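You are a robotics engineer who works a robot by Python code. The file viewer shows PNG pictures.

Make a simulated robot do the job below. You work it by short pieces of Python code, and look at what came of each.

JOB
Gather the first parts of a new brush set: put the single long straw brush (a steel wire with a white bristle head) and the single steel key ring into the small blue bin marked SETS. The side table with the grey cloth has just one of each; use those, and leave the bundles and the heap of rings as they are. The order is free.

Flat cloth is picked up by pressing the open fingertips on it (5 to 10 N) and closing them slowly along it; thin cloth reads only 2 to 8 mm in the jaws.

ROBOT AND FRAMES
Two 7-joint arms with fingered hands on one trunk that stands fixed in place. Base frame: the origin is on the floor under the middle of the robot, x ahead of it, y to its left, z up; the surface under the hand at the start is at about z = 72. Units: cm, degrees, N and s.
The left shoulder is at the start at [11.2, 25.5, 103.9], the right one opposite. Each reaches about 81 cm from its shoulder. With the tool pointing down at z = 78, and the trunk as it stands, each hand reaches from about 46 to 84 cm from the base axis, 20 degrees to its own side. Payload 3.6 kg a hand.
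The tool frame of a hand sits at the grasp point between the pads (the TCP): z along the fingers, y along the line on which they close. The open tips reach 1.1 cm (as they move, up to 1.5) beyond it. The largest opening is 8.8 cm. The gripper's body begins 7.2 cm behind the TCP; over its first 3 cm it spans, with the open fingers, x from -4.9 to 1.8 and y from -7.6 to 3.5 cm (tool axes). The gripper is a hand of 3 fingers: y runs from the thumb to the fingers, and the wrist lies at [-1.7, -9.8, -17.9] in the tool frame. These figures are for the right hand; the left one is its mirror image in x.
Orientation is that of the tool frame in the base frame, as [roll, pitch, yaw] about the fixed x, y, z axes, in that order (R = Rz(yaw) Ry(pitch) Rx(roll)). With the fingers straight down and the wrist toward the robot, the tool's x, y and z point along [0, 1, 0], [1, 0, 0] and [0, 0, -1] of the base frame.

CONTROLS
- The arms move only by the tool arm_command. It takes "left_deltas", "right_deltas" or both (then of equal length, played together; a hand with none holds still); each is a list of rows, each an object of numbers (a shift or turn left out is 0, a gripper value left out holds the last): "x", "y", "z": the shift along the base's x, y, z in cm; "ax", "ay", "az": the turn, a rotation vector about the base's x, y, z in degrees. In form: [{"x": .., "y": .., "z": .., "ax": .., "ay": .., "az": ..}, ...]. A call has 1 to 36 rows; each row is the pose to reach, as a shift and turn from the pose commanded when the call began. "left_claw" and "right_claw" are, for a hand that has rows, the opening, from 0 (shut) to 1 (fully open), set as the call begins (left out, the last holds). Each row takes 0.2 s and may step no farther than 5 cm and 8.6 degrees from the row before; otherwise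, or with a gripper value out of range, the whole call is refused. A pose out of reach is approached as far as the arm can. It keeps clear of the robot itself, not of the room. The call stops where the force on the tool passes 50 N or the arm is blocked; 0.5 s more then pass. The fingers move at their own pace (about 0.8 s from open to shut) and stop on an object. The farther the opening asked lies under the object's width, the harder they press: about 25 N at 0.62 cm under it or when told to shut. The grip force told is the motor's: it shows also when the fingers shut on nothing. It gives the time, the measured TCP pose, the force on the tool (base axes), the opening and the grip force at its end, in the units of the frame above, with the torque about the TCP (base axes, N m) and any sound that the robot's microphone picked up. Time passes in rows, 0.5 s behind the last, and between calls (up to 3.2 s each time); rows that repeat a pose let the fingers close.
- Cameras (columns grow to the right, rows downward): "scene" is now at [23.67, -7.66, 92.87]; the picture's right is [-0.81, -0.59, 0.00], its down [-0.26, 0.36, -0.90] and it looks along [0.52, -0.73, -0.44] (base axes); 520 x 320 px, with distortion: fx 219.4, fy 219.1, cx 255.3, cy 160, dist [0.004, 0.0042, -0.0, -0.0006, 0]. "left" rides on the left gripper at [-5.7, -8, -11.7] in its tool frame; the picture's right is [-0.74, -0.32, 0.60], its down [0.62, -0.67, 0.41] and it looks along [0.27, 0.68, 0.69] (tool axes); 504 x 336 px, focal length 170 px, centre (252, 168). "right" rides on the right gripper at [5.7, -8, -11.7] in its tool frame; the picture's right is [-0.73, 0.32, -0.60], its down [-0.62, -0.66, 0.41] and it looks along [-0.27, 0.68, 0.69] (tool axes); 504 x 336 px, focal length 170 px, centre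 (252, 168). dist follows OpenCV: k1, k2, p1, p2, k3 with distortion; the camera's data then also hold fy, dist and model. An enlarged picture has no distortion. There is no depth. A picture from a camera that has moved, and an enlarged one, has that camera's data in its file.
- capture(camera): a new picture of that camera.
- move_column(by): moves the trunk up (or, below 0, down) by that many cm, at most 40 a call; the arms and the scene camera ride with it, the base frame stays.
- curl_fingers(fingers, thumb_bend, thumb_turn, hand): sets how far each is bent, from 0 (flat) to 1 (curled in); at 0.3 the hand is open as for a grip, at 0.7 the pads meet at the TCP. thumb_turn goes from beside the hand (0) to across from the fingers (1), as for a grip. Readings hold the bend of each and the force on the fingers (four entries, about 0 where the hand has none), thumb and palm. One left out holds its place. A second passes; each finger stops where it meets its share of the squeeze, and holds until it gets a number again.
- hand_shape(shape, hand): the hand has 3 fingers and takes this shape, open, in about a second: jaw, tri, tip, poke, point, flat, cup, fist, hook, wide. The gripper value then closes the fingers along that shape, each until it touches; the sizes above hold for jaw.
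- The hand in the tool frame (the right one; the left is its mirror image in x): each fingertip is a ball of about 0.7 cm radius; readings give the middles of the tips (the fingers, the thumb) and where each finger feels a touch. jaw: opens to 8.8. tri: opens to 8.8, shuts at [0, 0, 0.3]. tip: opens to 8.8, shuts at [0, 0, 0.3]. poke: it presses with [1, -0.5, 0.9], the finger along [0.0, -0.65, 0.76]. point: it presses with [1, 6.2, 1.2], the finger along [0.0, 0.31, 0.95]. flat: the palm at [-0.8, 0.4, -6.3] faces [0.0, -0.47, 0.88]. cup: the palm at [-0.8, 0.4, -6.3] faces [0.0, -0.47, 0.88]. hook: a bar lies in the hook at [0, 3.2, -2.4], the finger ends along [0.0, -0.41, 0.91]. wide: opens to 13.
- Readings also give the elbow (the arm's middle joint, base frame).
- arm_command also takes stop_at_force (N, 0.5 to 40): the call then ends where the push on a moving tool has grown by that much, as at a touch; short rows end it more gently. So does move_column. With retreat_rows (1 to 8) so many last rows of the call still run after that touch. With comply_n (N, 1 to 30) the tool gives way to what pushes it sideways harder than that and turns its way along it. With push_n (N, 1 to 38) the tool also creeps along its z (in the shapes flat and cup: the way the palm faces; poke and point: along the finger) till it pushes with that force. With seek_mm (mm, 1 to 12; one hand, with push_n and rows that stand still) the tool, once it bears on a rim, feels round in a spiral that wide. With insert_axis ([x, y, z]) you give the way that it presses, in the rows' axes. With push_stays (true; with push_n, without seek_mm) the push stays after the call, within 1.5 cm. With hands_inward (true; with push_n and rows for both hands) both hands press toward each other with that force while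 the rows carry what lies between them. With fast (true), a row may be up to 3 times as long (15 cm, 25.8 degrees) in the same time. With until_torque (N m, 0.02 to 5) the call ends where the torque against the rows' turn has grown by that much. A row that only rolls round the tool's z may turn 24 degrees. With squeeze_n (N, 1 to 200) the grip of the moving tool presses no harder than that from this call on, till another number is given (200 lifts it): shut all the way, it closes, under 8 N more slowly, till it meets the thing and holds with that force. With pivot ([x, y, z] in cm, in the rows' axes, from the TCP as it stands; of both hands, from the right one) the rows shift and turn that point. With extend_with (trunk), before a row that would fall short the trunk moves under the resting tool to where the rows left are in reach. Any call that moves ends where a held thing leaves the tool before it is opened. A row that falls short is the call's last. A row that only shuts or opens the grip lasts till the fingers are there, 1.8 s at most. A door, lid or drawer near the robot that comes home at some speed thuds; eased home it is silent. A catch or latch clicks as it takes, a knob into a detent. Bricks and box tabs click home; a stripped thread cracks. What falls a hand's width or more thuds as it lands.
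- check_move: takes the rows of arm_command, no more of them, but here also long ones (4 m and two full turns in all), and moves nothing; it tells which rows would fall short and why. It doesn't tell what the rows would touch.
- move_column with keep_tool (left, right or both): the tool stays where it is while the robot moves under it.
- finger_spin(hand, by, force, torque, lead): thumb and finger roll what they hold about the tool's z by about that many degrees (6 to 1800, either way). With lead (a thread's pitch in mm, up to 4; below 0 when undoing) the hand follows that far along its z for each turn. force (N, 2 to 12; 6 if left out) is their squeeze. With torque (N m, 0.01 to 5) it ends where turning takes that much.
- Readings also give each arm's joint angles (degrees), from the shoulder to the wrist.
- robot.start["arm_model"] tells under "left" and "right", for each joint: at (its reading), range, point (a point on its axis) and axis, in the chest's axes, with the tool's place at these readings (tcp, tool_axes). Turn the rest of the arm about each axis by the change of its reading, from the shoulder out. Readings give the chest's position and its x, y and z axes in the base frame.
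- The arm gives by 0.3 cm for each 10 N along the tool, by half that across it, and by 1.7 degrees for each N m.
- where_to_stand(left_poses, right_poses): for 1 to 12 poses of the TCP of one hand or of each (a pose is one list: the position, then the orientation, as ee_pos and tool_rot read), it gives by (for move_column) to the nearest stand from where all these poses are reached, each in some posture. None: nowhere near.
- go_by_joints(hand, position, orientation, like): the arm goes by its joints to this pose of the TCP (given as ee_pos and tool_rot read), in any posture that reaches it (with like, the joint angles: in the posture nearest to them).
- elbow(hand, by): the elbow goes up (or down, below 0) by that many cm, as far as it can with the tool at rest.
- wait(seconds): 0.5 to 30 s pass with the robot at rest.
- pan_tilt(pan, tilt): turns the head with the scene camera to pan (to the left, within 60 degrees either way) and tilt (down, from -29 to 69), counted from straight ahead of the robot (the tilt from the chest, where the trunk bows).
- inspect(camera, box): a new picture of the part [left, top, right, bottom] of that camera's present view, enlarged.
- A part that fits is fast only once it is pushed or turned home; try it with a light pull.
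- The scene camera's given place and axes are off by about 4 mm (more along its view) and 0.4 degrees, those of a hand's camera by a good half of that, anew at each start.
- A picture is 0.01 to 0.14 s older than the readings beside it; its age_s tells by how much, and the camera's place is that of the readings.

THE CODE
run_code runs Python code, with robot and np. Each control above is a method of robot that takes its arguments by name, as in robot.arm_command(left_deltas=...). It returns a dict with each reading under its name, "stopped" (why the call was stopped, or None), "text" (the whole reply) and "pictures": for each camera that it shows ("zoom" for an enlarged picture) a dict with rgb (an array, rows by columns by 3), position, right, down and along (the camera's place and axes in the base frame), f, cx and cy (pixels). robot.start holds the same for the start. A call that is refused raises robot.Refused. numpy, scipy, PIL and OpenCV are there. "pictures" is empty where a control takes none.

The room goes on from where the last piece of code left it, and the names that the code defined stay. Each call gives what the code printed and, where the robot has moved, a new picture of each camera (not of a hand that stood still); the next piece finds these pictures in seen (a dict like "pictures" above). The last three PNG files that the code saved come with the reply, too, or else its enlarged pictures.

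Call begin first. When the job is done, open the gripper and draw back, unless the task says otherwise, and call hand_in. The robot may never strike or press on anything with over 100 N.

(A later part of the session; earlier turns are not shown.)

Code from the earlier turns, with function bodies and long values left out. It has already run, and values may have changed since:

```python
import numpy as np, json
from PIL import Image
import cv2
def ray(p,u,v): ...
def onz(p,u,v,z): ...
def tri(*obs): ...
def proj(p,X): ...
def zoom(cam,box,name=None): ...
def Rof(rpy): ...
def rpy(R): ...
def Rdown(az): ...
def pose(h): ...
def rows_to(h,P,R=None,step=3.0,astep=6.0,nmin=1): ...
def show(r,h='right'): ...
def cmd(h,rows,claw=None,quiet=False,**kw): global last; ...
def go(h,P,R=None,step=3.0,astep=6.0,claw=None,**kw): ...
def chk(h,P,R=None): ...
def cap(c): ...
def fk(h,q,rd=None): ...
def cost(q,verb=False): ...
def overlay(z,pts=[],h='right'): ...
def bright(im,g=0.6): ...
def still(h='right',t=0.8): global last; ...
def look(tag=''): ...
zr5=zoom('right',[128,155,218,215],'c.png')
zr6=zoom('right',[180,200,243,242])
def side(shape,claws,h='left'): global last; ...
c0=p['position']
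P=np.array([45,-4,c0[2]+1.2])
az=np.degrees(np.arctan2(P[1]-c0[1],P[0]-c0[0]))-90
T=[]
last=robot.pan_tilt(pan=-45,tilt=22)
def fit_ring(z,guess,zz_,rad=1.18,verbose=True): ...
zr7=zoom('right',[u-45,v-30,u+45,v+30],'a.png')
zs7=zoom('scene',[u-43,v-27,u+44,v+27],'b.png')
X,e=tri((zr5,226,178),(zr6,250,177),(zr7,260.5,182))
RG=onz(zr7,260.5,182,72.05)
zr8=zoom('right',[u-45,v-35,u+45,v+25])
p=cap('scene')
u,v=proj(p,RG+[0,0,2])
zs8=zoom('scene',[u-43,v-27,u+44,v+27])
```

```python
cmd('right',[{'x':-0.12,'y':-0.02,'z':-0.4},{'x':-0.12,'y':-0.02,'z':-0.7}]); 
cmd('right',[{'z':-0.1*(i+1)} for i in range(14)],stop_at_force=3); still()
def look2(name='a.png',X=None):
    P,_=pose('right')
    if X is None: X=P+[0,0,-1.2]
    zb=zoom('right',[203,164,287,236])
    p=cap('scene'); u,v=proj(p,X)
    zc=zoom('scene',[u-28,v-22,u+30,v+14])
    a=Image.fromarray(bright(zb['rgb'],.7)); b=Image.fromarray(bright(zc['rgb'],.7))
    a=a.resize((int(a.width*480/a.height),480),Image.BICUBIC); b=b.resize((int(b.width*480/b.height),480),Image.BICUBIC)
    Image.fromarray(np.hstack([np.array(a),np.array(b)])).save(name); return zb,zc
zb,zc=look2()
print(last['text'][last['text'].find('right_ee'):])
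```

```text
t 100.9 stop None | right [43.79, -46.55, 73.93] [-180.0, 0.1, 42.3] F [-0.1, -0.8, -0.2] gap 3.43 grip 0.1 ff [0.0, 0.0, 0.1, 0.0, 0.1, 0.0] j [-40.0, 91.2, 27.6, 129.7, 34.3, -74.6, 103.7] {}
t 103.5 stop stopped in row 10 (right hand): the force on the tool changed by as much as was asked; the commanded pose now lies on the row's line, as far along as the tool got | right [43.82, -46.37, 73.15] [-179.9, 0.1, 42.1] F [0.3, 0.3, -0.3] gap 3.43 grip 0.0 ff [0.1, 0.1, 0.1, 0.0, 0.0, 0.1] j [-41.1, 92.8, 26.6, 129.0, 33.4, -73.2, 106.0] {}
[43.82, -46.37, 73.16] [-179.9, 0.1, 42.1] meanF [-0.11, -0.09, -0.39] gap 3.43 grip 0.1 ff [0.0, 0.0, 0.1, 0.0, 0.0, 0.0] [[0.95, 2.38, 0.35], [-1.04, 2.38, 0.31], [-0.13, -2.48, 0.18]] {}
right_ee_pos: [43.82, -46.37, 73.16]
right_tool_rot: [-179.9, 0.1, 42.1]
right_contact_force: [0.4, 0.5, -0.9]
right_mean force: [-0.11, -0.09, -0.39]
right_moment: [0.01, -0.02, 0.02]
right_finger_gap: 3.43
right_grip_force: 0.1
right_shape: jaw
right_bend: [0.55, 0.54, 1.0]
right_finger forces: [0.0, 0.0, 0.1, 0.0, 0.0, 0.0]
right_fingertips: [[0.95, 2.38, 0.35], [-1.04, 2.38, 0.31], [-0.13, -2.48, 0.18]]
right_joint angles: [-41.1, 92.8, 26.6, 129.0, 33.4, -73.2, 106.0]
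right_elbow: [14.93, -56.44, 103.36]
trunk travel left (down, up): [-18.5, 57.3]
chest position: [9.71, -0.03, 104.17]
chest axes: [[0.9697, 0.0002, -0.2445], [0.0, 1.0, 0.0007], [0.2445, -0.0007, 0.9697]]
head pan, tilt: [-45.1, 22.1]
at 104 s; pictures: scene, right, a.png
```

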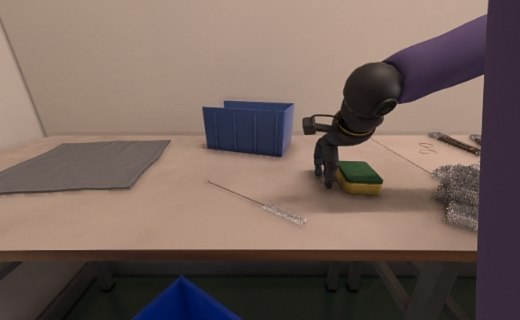

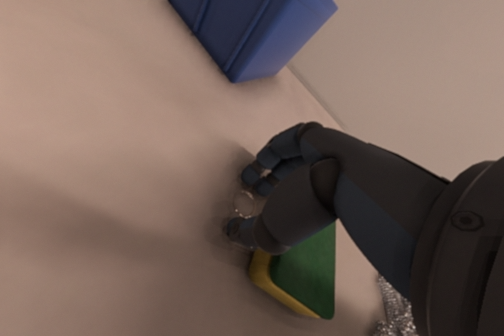

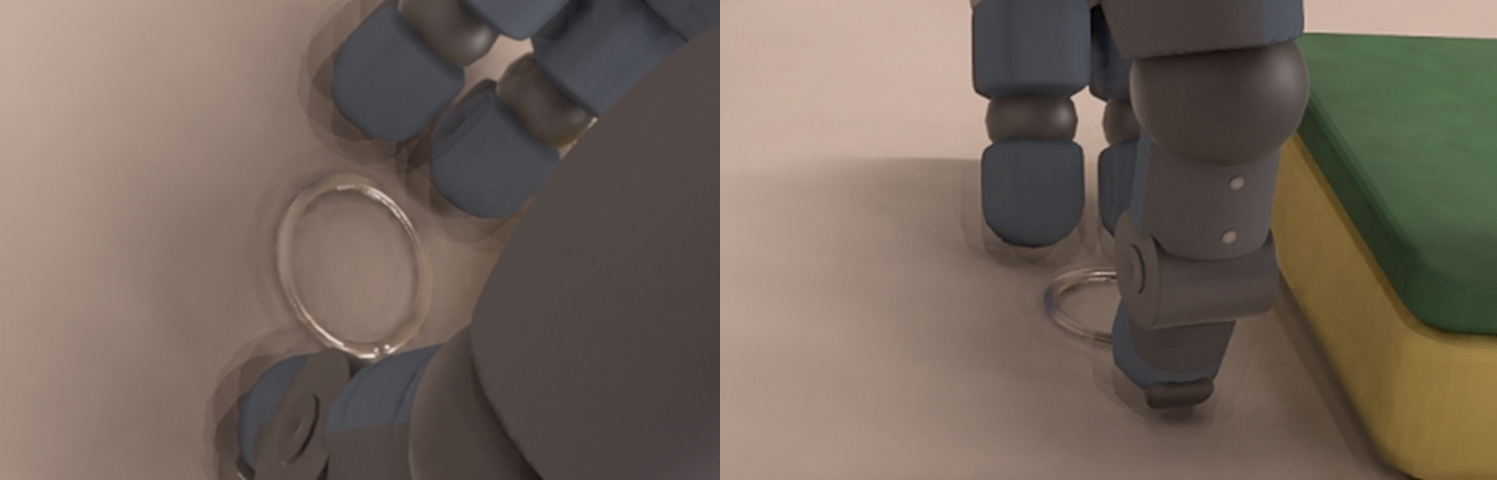

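```python
s=zb['rgb'].shape[0]/480
P,R=pose('right')
for z in (71.8,71.95,72.1):
    X=onz(zb,353*s,270*s,z); print(z,X.round(2),R.inv().apply(X-P).round(2))
X=onz(zb,353*s,270*s,71.95); d=X-P
cmd('right',[{'x':float(d[0]),'y':float(d[1]),'z':0.0}]*2); still()
for i in range(4):
    cmd('right',[{'z':-0.08}],quiet=True); still()
    if last['right_mean force'][2]>2.5: break
zb,zc=look2()
```

```text
71.8 [ 43.81 -46.81  71.8 ] [-0.3   0.32  1.36]
71.95 [ 43.8  -46.7   71.95] [-0.23  0.23  1.21]
72.1 [ 43.78 -46.58  72.1 ] [-0.17  0.13  1.06]
t 104.8 stop None | right [43.57, -46.84, 73.21] [-179.9, 0.0, 42.1] F [0.3, -0.9, 0.8] gap 3.37 grip 0.0 ff [0.0, 0.0, 0.0, 0.1, 0.0, 0.0] j [-40.7, 91.5, 26.7, 128.8, 33.3, -73.2, 104.6] {}
[43.58, -46.82, 73.22] [-179.9, 0.1, 42.1] meanF [0.14, -0.12, -0.01] gap 3.37 grip 0.1 ff [0.0, 0.0, 0.1, 0.0, 0.0, 0.1] [[0.95, 2.38, 0.35], [-1.04, 2.38, 0.31], [-0.13, -2.48, 0.18]] {}
[43.82, -46.77, 73.22] [-179.8, 0.0, 42.1] meanF [0.24, -0.23, 4.49] gap 3.25 grip 0.1 ff [0.1, 0.0, 0.0, 0.1, 5.4, 0.1] [[0.95, 2.38, 0.35], [-1.04, 2.38, 0.31], [0.0, -2.6, 0.37]] {'right_touch': [None, None, [0.45, -2.92, 1.16]]}
at 107 s; pictures: scene, right, a.png
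```

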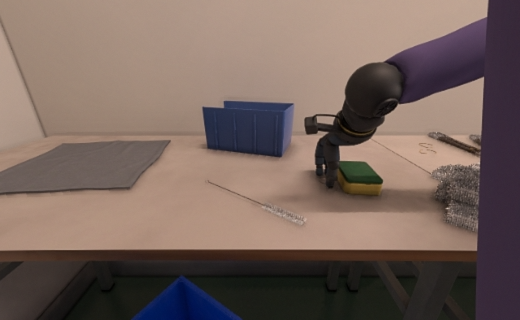

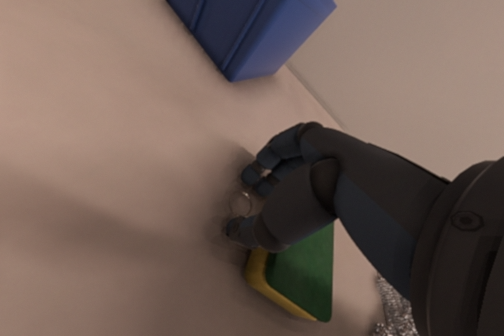

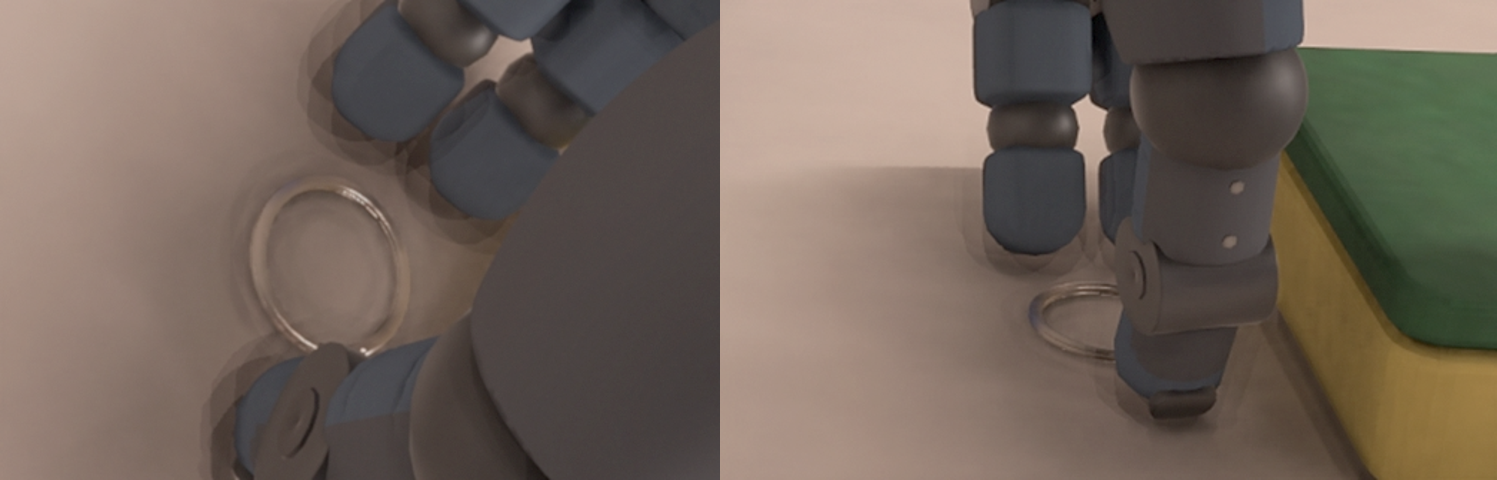

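```python
P,R=pose('right'); xt=R.apply([1,0,0]); yt=R.apply([0,1,0])
d=0.1*xt-0.08*yt
cmd('right',[{'z':0.25,'x':float(d[0]),'y':float(d[1])}]*2,quiet=True)
cmd('right',[{}]*4,claw=0.24,quiet=True); still()
for i in range(6):
    cmd('right',[{'z':-0.08}],quiet=True); still()
    if last['right_mean force'][2]>3.0: break
zb,zc=look2()
```

```text
[43.84, -46.64, 73.18] [179.8, -0.1, 42.1] meanF [-0.07, 0.13, -0.15] gap 2.19 grip 0.0 ff [0.0, 0.0, 0.0, 0.1, 0.0, 0.0] [[1.06, 1.74, 0.29], [-1.04, 1.82, 0.29], [-0.02, -1.91, 0.18]] {}
[43.85, -46.64, 73.18] [179.8, -0.1, 42.1] meanF [0.2, -0.08, -0.12] gap 2.19 grip 0.1 ff [0.0, 0.0, 0.0, 0.1, 0.0, 0.1] [[1.06, 1.74, 0.29], [-1.04, 1.82, 0.29], [-0.02, -1.91, 0.18]] {}
[43.81, -46.65, 73.14] [179.9, -0.1, 42.1] meanF [-0.16, 0.18, 0.8] gap 2.15 grip 0.0 ff [0.0, 0.0, 0.1, 0.0, 1.2, 0.1] [[1.06, 1.74, 0.29], [-1.04, 1.82, 0.29], [-0.02, -1.91, 0.18]] {'right_touch': [None, None, [0.26, -2.25, 1.26]]}
[43.79, -46.65, 73.23] [179.9, -0.1, 42.1] meanF [-0.13, 0.11, 4.3] gap 2.01 grip 0.0 ff [0.0, 0.1, 0.1, 0.0, 5.4, 0.0] [[1.06, 1.74, 0.29], [-1.04, 1.82, 0.29], [0.09, -1.97, 0.27]] {'right_touch': [None, None, [0.28, -2.12, 1.17]]}
at 114 s; pictures: scene, right, a.png
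```

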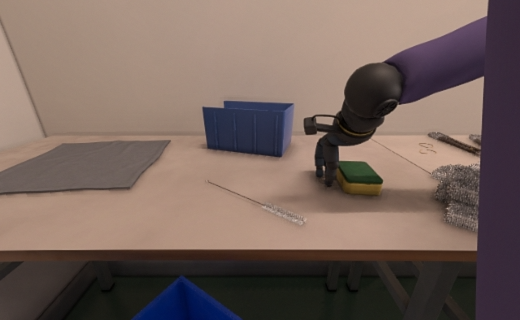

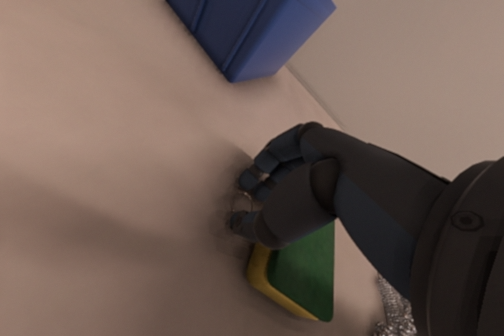

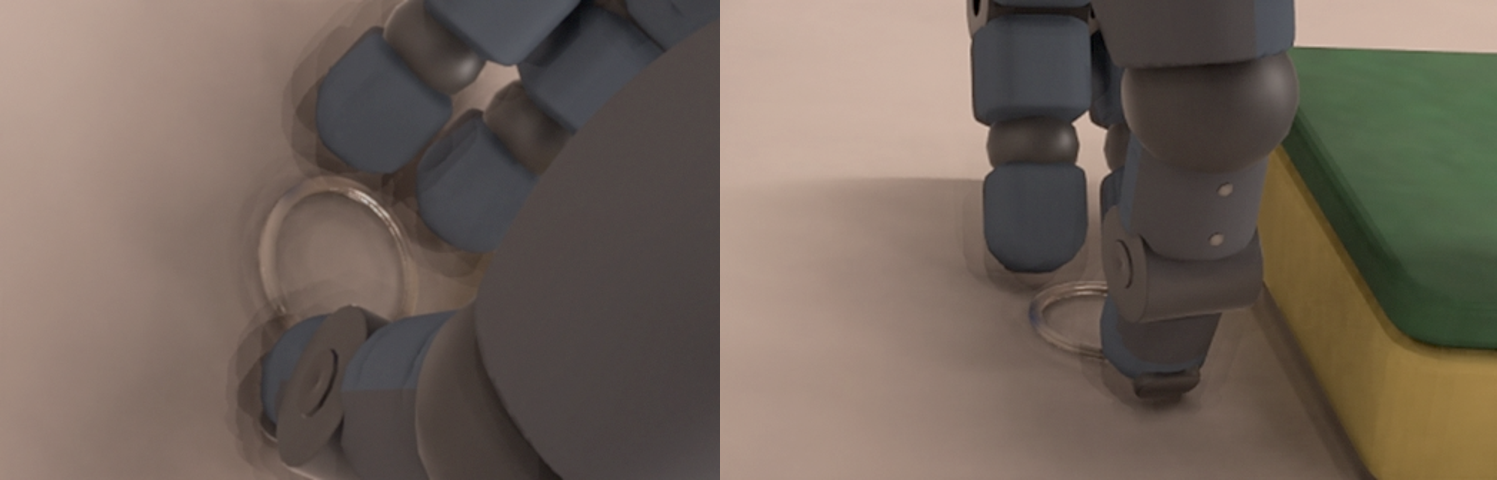

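```python
def rot_t(h,axis,deg,pivot_t=None,shift=(0,0,0),n=1,**kw):
    P,R=pose(h); a=R.apply(axis)*deg
    rows=[dict(zip(['x','y','z','ax','ay','az'],[float(v) for v in np.r_[shift,a]*(i+1)/n])) for i in range(n)]
    if pivot_t is not None: kw['pivot']=[float(v) for v in R.apply(pivot_t)]
    return cmd(h,rows,quiet=True,**kw)
for i in range(5):
    rot_t('right',[1,0,0],1.0,[0.2,-2.15,1.2]); still()
    ff=last['right_finger forces']
    if ff[0]+ff[1]>1.0: break
zb,zc=look2()
```

```text
[43.8, -46.69, 73.21] [-179.4, 0.1, 42.3] meanF [0.18, -0.02, 3.17] gap 2.32 grip 0.0 ff [1.3, 1.4, 0.1, 0.1, 0.1, 0.0] [[1.06, 1.74, 0.29], [-1.04, 1.82, 0.29], [0.04, -1.96, 0.19]] {'right_touch': [[0.99, 1.81, 1.17], [-0.99, 1.76, 1.21], None]}
at 115 s; pictures: scene, a.png
```

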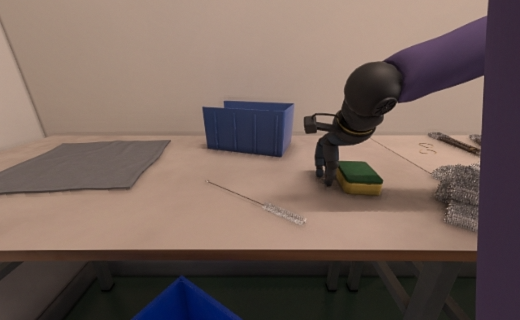

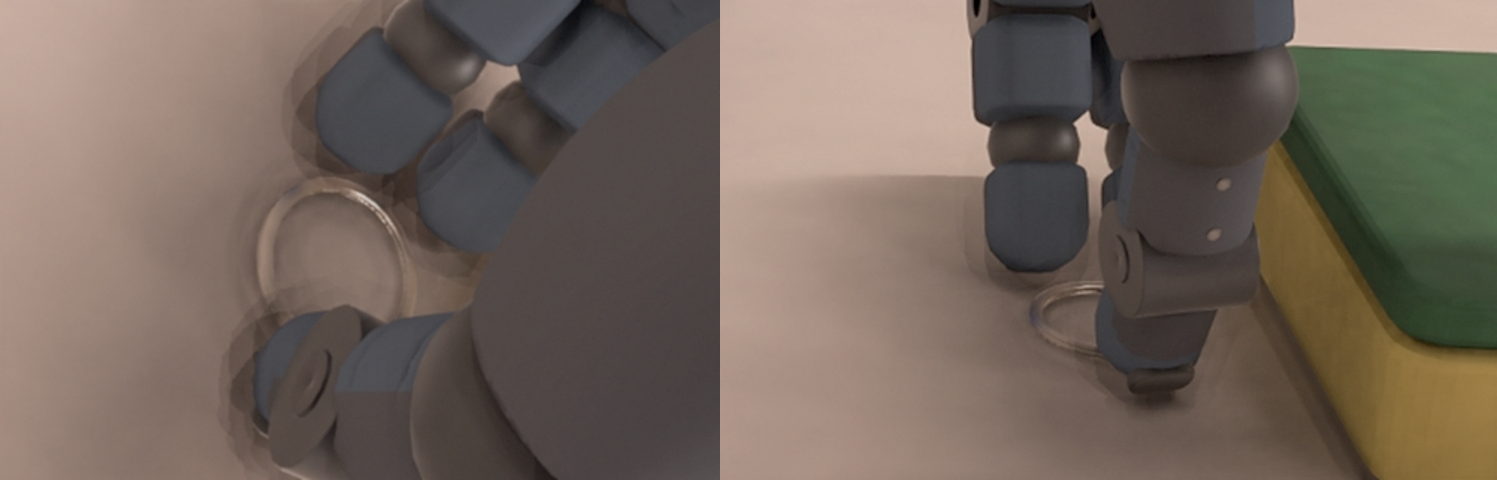

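```python
rot_t('right',[1,0,0],-0.5,[0,1.8,1.2],shift=(0,0,-0.02)); still()
cmd('right',[{}]*6,claw=0.15,squeeze_n=6,quiet=True); still()
zb,zc=look2()
```

```text
[43.75, -46.64, 73.21] [-179.8, -0.1, 42.1] meanF [0.0, 0.24, 4.49] gap 2.09 grip 0.1 ff [0.1, 0.5, 0.0, 0.0, 3.6, 0.1] [[1.06, 1.74, 0.29], [-1.04, 1.82, 0.29], [-0.06, -1.78, 0.25]] {'right_touch': [None, [-1.16, 1.92, 1.24], [0.44, -2.25, 1.21]]}
[43.68, -46.69, 73.13] [-179.8, 0.0, 42.1] meanF [0.03, -0.14, -0.14] gap 1.48 grip 6.3 ff [0.5, 0.5, 0.1, 0.1, 0.6, 0.0] [[0.93, 1.31, 0.16], [-1.02, 1.32, 0.19], [0.12, -0.98, 0.07]] {'right_touch': [[0.55, 1.17, 0.99], [-0.62, 1.19, 0.95], [0.08, -1.1, 1.02]]}
at 118 s; pictures: scene, right, a.png
```

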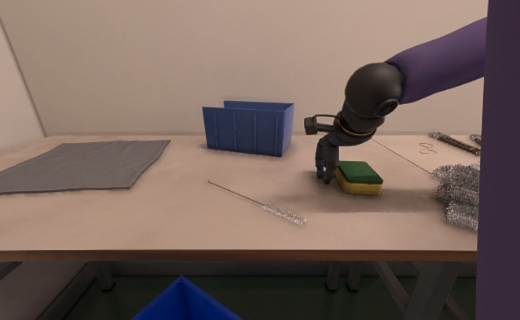

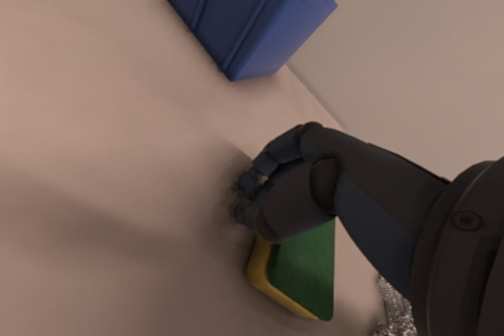

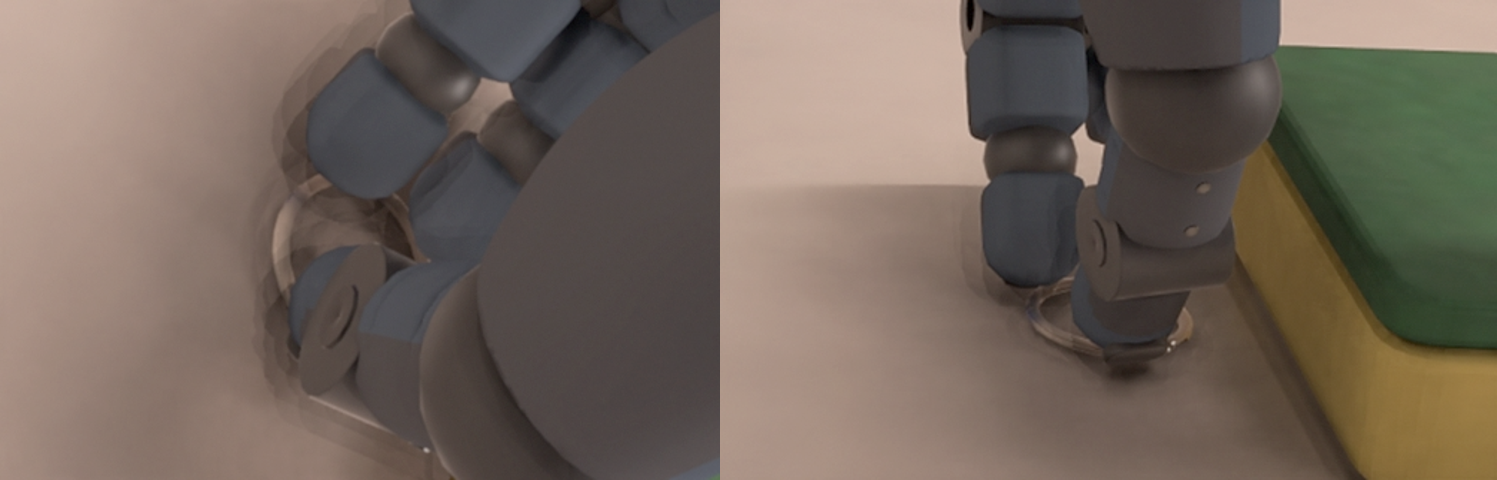

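```python
for i in range(3):
    cmd('right',[{'z':-0.07}],quiet=True); still()
    if last['right_mean force'][2]>2.5: break
zb,zc=look2()
```

```text
[43.73, -46.66, 73.08] [-179.8, 0.1, 42.2] meanF [0.18, -0.39, 1.19] gap 1.48 grip 5.8 ff [0.8, 0.8, 0.0, 0.0, 1.0, 0.0] [[0.93, 1.31, 0.16], [-1.02, 1.32, 0.19], [0.12, -0.98, 0.07]] {'right_touch': [[0.75, 1.25, 1.03], [-0.76, 1.17, 1.05], [0.23, -1.1, 1.01]]}
[43.71, -46.67, 73.08] [-179.8, 0.1, 42.2] meanF [0.71, 0.1, 1.81] gap 1.48 grip 5.7 ff [1.2, 1.2, 0.0, 0.0, 1.4, 0.0] [[0.93, 1.31, 0.16], [-1.02, 1.32, 0.19], [0.12, -0.98, 0.07]] {'right_touch': [[0.77, 1.32, 0.96], [-0.94, 1.3, 1.09], [0.26, -1.13, 0.97]]}
[43.72, -46.67, 73.07] [-179.9, 0.0, 42.2] meanF [0.2, 0.44, 4.29] gap 1.48 grip 5.7 ff [1.6, 1.9, 0.0, 0.0, 3.0, 0.0] [[0.93, 1.31, 0.16], [-1.02, 1.32, 0.19], [0.12, -0.98, 0.07]] {'right_touch': [[0.83, 1.27, 0.99], [-0.87, 1.24, 0.97], [0.32, -1.2, 0.98]]}
at 122 s; pictures: scene, a.png
```

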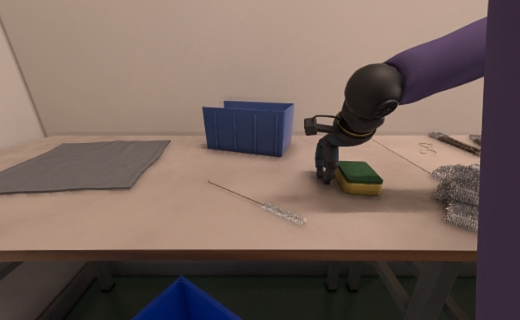

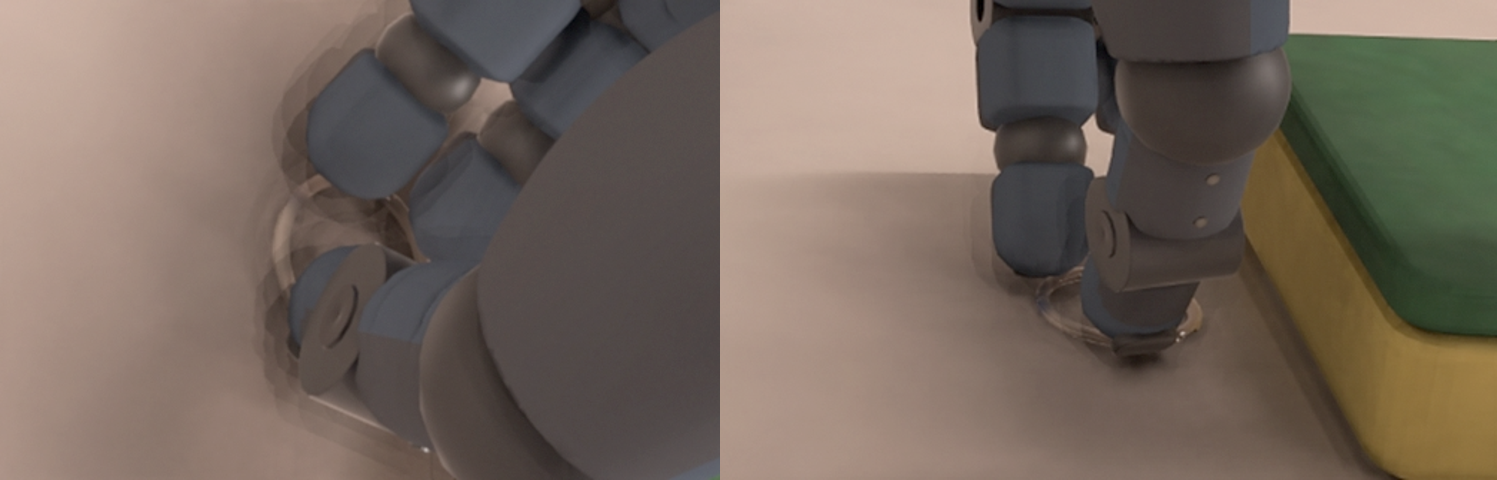

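```python
cmd('right',[{'z':0.1*(i+1)} for i in range(10)],quiet=True); print(last['stopped']); still()
zb,zc=look2()
```

```text
None
[43.77, -46.64, 73.91] [-179.8, 0.0, 42.1] meanF [0.25, 0.17, 0.2] gap 1.48 grip 6.1 ff [0.6, 0.3, 0.1, 0.0, 0.7, 0.0] [[0.93, 1.31, 0.16], [-1.02, 1.32, 0.19], [0.12, -0.98, 0.07]] {'right_touch': [[0.64, 1.21, 0.91], [-0.55, 1.24, 0.97], [0.1, -1.13, 0.95]]}
at 125 s; pictures: scene, right, a.png
```

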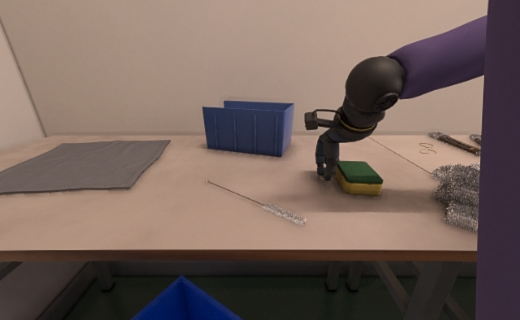

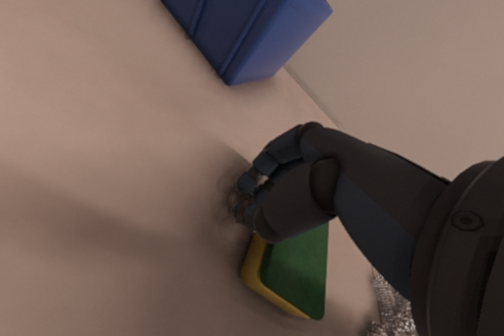

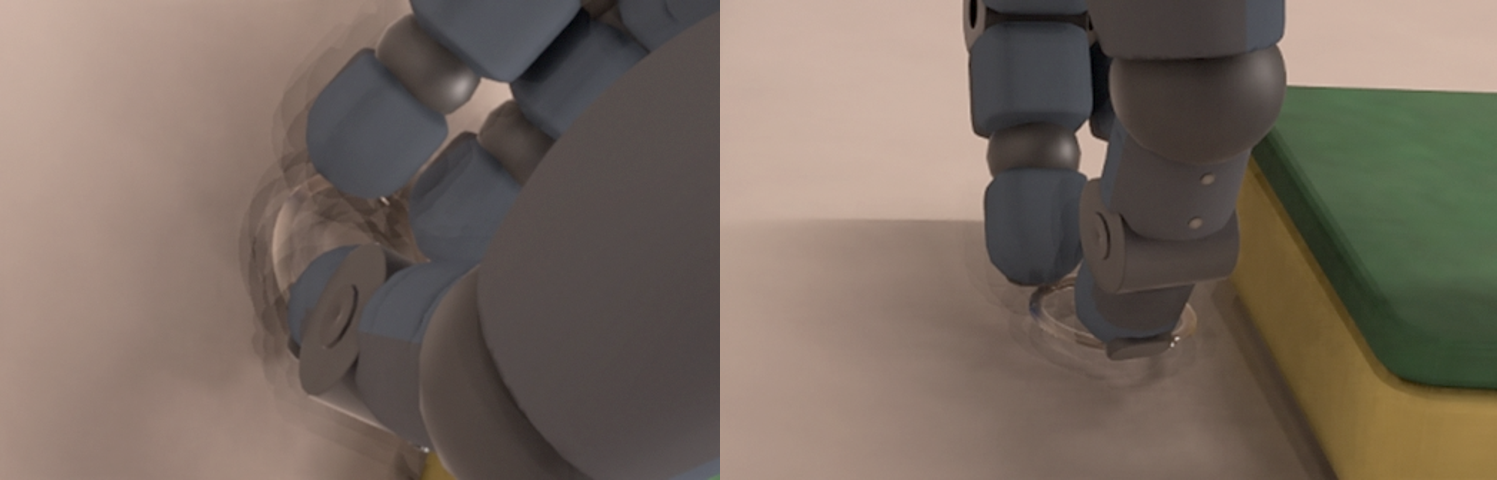

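```python
def sgo(h,P,R=None,speed=1.5,aspeed=3.0,claw=None,**kw):
    # smooth start and stop
    p0,R0=pose(h)
    if R is None: R=R0
    d=np.array(P,float)-p0; rv=(R*R0.inv()).as_rotvec(degrees=True)
    n=int(min(36,max(3,np.ceil(1.5*np.linalg.norm(d)/speed),np.ceil(1.5*np.linalg.norm(rv)/aspeed))))
    rows=[]
    for i in range(n):
        s=(i+1)/n; s=s*s*(3-2*s)
        rows.append(dict(zip(['x','y','z','ax','ay','az'],[float(a) for a in np.r_[d,rv]*s])))
    return cmd(h,rows,claw,**kw)
sgo('right',[44.2,-46.2,78]); 
sgo('right',[49,-43,83],Rdown(-30)); still()
ph=cap('scene'); Ph,Rh=pose('right')
zh=zoom('scene',[210,10,420,140])
im=bright(zh['rgb'],.6).copy()
def box_pts(lo,hi): return np.array([[x,y,z] for x in (lo[0],hi[0]) for y in (lo[1],hi[1]) for z in (lo[2],hi[2])])
def drawbox(im,z,P,R,lo,hi,col=(255,255,0)):
    B=box_pts(lo,hi); q=[tuple(int(c) for c in proj(z,P+R.apply(b))) for b in B]
    for i in range(8):
        for k in (1,2,4):
            if not i&k: cv2.line(im,q[i],q[i|k],col,1)
drawbox(im,zh,Ph,Rh,[-4.9,-7.6,-10.2],[1.8,3.5,-7.2])
Image.fromarray(im).resize((1040,644)).save('a.png')
for az in (26,0,-35):
    for T in ([72.5,-52.2,74],[69,-54,74]):
        r=robot.where_to_stand(right_poses=[T+[float(a) for a in rpy(Rdown(az))]]); print(az,T,r['text'][:200])
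```

```text
t 126.8 stop stopped in row 5 (right hand): the held thing left the tool; the commanded pose is now the measured one | right [44.15, -46.28, 77.99] [-179.8, 0.0, 42.1] F [0.0, 0.8, 0.2] gap 1.23 grip 0.1 ff [0.0, 0.1, 0.0, 0.0, 0.0, 0.0] j [-33.7, 87.6, 31.5, 132.0, 40.3, -80.9, 96.2] {}
t 129.0 stop None | right [49.08, -43.15, 83.05] [-179.6, -0.1, 59.9] F [-0.4, -0.4, 0.5] gap 1.23 grip 0.0 ff [0.1, 0.0, 0.0, 0.0, 0.0, 0.0] j [-28.7, 95.8, 34.7, 128.0, 51.5, -71.8, 80.9] {}
[49.07, -43.13, 83.03] [-179.6, -0.1, 59.9] meanF [0.16, 0.3, 0.02] gap 1.23 grip 0.1 ff [0.0, 0.1, 0.0, 0.0, 0.1, 0.0] [[0.95, 1.48, 0.42], [-0.97, 1.39, 0.37], [0.03, -1.36, 0.24]] {}
26 [72.5, -52.2, 74] by: None
26 [69, -54, 74] by: -10.0
0 [72.5, -52.2, 74] by: -10.0
0 [69, -54, 74] by: -10.0
-35 [72.5, -52.2, 74] by: -10.0
-35 [69, -54, 74] by: -10.0
at 130 s; pictures: scene, right, a.png
```

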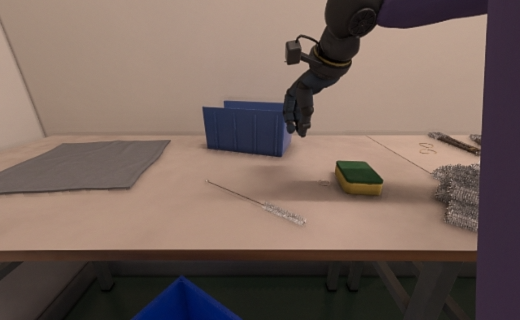

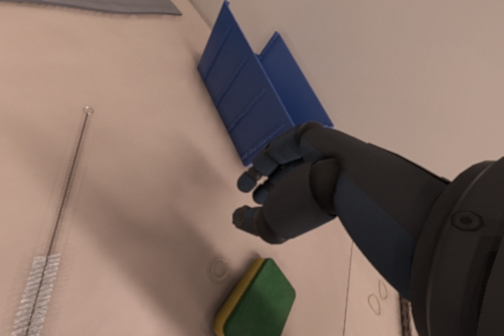

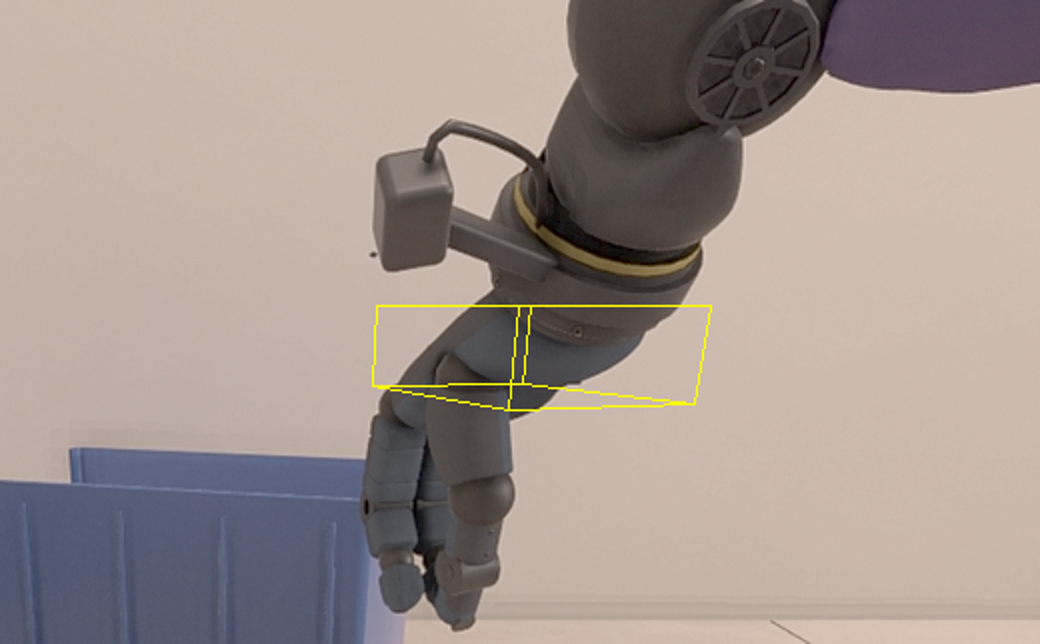

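```python
still(t=1.5)
p=cap('right'); zr9=zoom('right',[188,248,251,290],'b.png')
X=onz(p,219,269,72.1); print(X)
go('right',[X[0],X[1],78],Rdown(-48),claw=0.36); still()
p=cap('right'); u,v=proj(p,X)
zr10=zoom('right',[u-45,v-30,u+45,v+30]); Image.fromarray(overlay(zr10,[X])).save('a.png')
p=cap('scene'); u,v=proj(p,X)
zs10=zoom('scene',[u-21,v-13,u+21,v+13],'c.png')
```

```text
[49.07, -43.14, 83.03] [-179.6, -0.1, 59.9] meanF [-0.03, -0.03, 0.08] gap 1.23 grip 0.0 ff [0.0, 0.0, 0.0, 0.0, 0.1, 0.1] [[0.95, 1.48, 0.42], [-0.97, 1.39, 0.37], [0.03, -1.36, 0.24]] {}
[ 43.53893425 -45.53961457  72.1       ]
t 132.8 stop None | right [43.47, -45.27, 77.87] [179.8, -0.1, 42.1] F [0.5, -0.5, -0.6] gap 3.02 grip 0.1 ff [0.0, 0.0, 0.0, 0.0, 0.0, 0.0] j [-32.5, 88.0, 29.2, 134.4, 38.9, -82.4, 98.9] {}
[43.48, -45.27, 77.89] [179.8, -0.1, 42.1] meanF [-0.13, 0.08, -0.15] gap 3.02 grip 0.1 ff [0.0, 0.0, 0.0, 0.0, 0.1, 0.0] [[1.03, 2.31, 0.38], [-0.98, 2.24, 0.36], [0.02, -2.42, 0.24]] {}
at 134 s; pictures: scene, right, b.png, a.png, c.png
```

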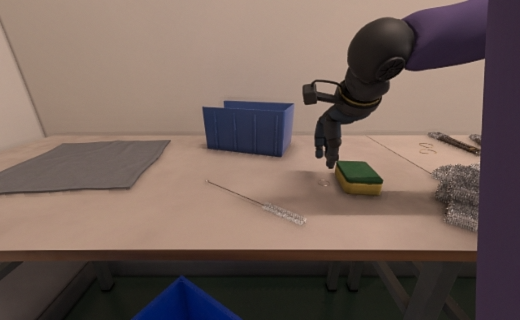

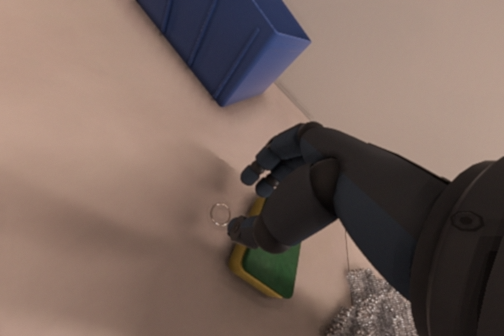

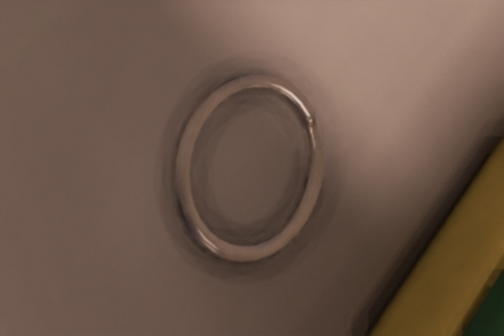

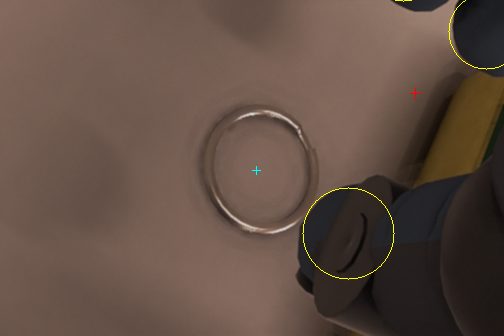

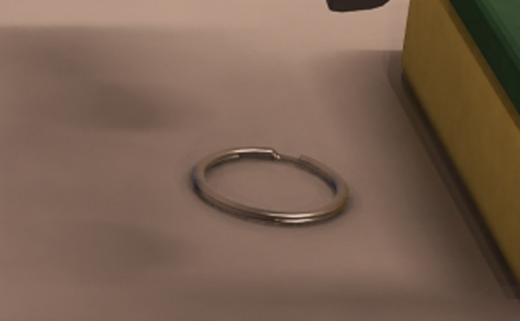

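```python
RG=onz(zr10,260,170,72.1); print(RG)
go('right',[RG[0],RG[1],74.0],Rdown(-48),step=1.0,claw=0.27); still()
zb,zc=look2()
def ring_in_tool(zb,uv,z=72.1,s=None):
    s=zb['rgb'].shape[0]/480
    P,R=pose('right'); X=onz(zb,uv[0]*s,uv[1]*s,z); return X,R.inv().apply(X-P)
```

```text
[ 43.51854599 -45.62603704  72.1       ]
t 134.9 stop None | right [43.61, -45.61, 74.09] [179.8, -0.1, 42.1] F [0.0, -0.1, -0.6] gap 2.28 grip 0.0 ff [0.0, 0.1, 0.1, 0.0, 0.0, 0.0] j [-37.0, 92.5, 23.8, 131.2, 33.7, -75.5, 106.4] {}
[43.59, -45.65, 74.12] [179.9, 0.0, 42.1] meanF [0.32, 0.24, -0.04] gap 2.21 grip 0.1 ff [0.0, 0.0, 0.1, 0.0, 0.0, 0.1] [[1.01, 1.97, 0.37], [-0.98, 1.9, 0.44], [0.04, -1.94, 0.28]] {}
at 136 s; pictures: scene, right, a.png
```

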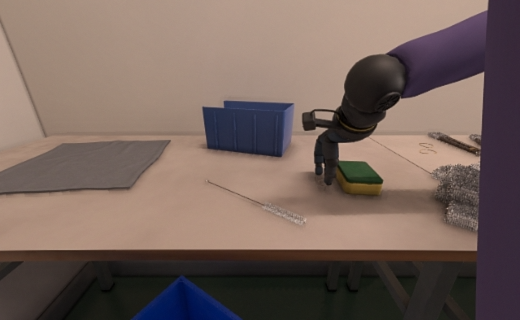

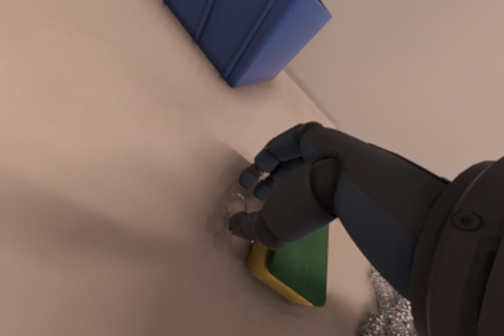

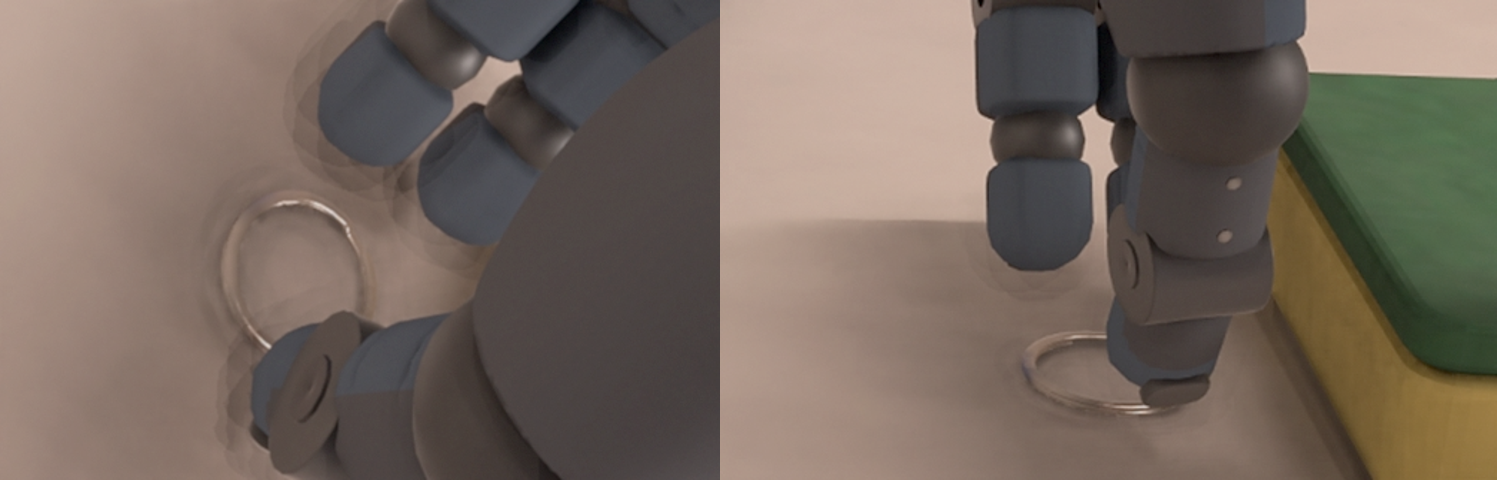

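```python
X,t=ring_in_tool(zb,(297,280)); print(X,t)
P,R=pose('right'); d=R.apply([t[0]+0.12,t[1]-0.12,0])
cmd('right',[{'x':float(d[0]),'y':float(d[1]),'z':-0.35},{'x':float(d[0]),'y':float(d[1]),'z':-0.7}],quiet=True)
for i in range(8):
    cmd('right',[{'z':-0.08}],quiet=True); still(t=0.6)
    if last['right_mean force'][2]>3.0: break
zb,zc=look2()
```

```text
[ 43.64762971 -45.62233061  72.1       ] [0.06131014 0.01458088 2.02002853]
[43.63, -45.46, 73.22] [179.9, 0.0, 42.1] meanF [0.11, -0.28, 0.13] gap 2.21 grip 0.1 ff [0.1, 0.0, 0.0, 0.1, 0.1, 0.0] [[1.01, 1.97, 0.37], [-0.98, 1.9, 0.44], [0.04, -1.94, 0.28]] {}
[43.59, -45.54, 73.21] [179.9, 0.0, 42.1] meanF [0.34, -0.02, -0.05] gap 2.21 grip 0.0 ff [0.1, 0.1, 0.0, 0.0, 0.1, 0.0] [[1.01, 1.97, 0.37], [-0.98, 1.9, 0.44], [0.04, -1.94, 0.28]] {}
[43.57, -45.55, 73.19] [179.9, 0.0, 42.1] meanF [-0.26, 0.34, 1.81] gap 2.21 grip 0.2 ff [0.0, 0.0, 0.0, 0.1, 1.8, 0.1] [[1.01, 1.97, 0.37], [-0.98, 1.9, 0.44], [0.04, -1.94, 0.28]] {'right_touch': [None, None, [0.34, -2.4, 1.21]]}
[43.6, -45.52, 73.18] [179.8, 0.1, 42.2] meanF [-0.07, 0.43, 3.85] gap 2.21 grip 0.1 ff [0.2, 0.2, 0.0, 0.0, 4.1, 0.1] [[1.01, 1.97, 0.37], [-0.98, 1.9, 0.44], [-0.01, -2.01, 0.29]] {'right_touch': [None, None, [0.44, -2.34, 1.17]]}
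at 141 s; pictures: scene, right, a.png
```

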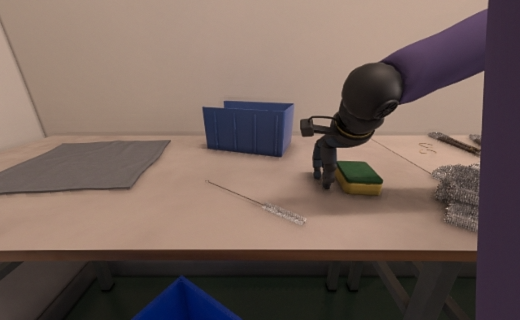

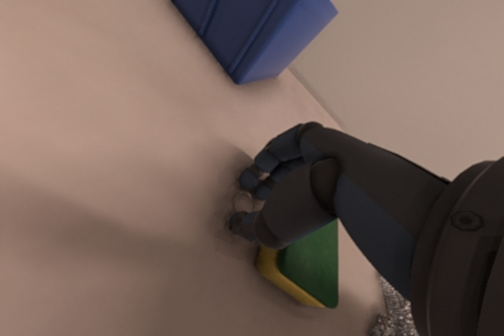

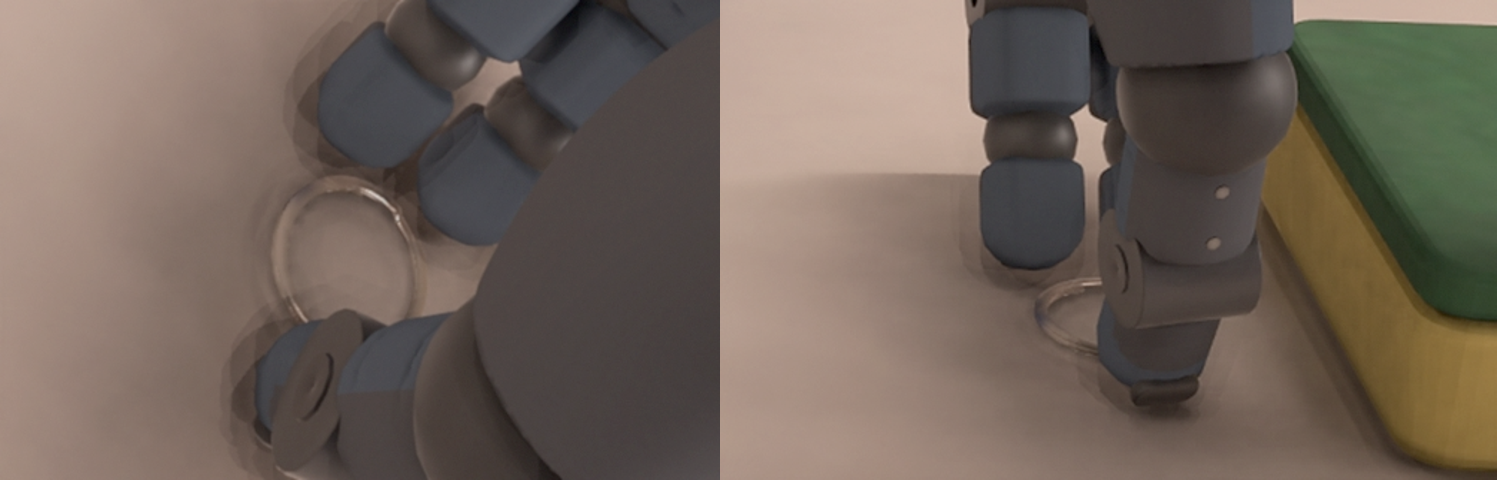

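```python
rot_t('right',[1,0,0],0.3,[0,0,1.2],shift=(0,0,-0.14)); still(t=0.6)
cmd('right',[{}]*6,claw=0.0,squeeze_n=7.5,quiet=True); still(t=0.6); still(t=1.5)
zb,zc=look2()
```

```text
[43.57, -45.52, 73.15] [-179.8, -0.2, 42.1] meanF [-1.07, -0.81, 6.19] gap 2.37 grip 0.1 ff [1.4, 1.9, 0.0, 0.1, 3.0, 0.1] [[1.09, 1.93, 0.31], [-0.92, 1.97, 0.3], [-0.04, -2.05, 0.23]] {'right_touch': [[0.91, 1.95, 1.3], [-0.99, 1.99, 1.16], [0.37, -2.29, 1.19]]}
[43.58, -45.46, 73.1] [-179.6, -0.1, 42.1] meanF [-0.58, 0.85, 6.29] gap 0.48 grip 7.5 ff [0.3, 11.9, 0.0, 0.1, 11.1, 0.1] [[1.1, 0.68, 0.29], [-0.97, 0.71, 0.33], [-0.01, -1.55, 0.24]] {'right_touch': [[0.78, 0.81, 1.27], [-0.7, 0.75, 1.07], [-0.17, -1.77, 1.15]]}
[43.58, -45.46, 73.1] [-179.7, -0.2, 42.3] meanF [-0.72, 1.13, 6.26] gap 0.48 grip 7.4 ff [0.4, 11.9, 0.1, 0.0, 11.1, 0.0] [[1.1, 0.68, 0.29], [-1.01, 0.76, 0.28], [-0.01, -1.55, 0.24]] {'right_touch': [[0.78, 0.84, 1.21], [-0.68, 0.74, 1.01], [-0.21, -1.65, 1.06]]}
at 145 s; pictures: scene, right, a.png
```

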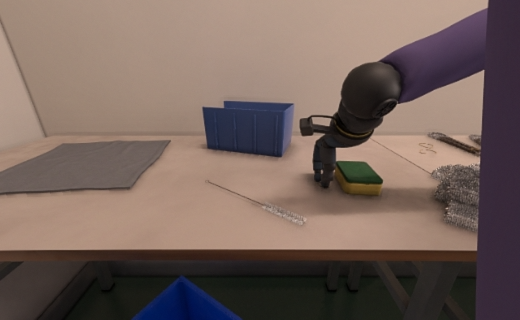

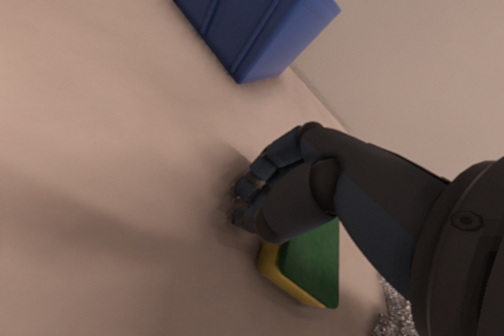

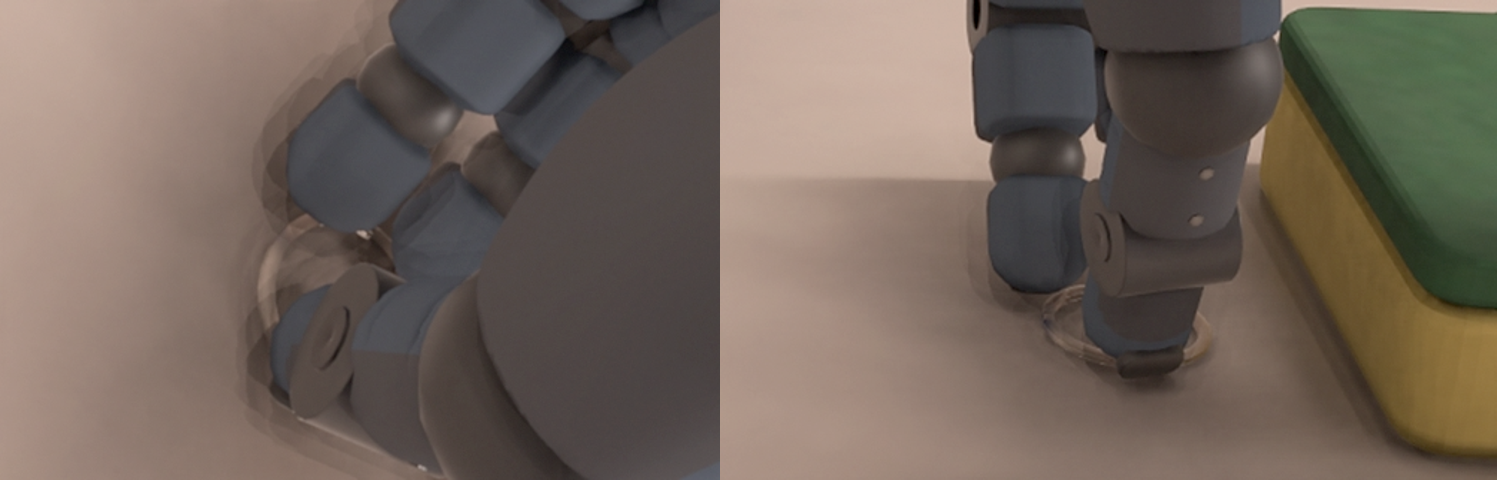

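```python
cmd('right',[{'z':0.1*(i+1)} for i in range(10)],quiet=True); print(last['stopped']); still()
still(t=4)
zb,zc=look2()
```

```text
stopped in row 6 (right hand): the held thing left the tool; the commanded pose is now the measured one
[43.43, -45.54, 73.38] [-179.7, 0.0, 42.0] meanF [-0.05, -0.33, 0.07] gap 0.0 grip 7.6 ff [0.0, 0.0, 0.1, 0.0, 0.0, 0.1] [[1.06, 0.2, 0.31], [-1.05, 0.17, 0.29], [0.02, -0.46, 0.14]] {}
[43.43, -45.54, 73.37] [-179.7, 0.0, 42.0] meanF [0.05, -0.05, 0.07] gap 0.0 grip 7.2 ff [0.0, 0.0, 0.1, 0.0, 0.0, 0.1] [[1.06, 0.2, 0.31], [-1.05, 0.17, 0.29], [0.02, -0.46, 0.14]] {}
at 152 s; pictures: scene, right, a.png
```

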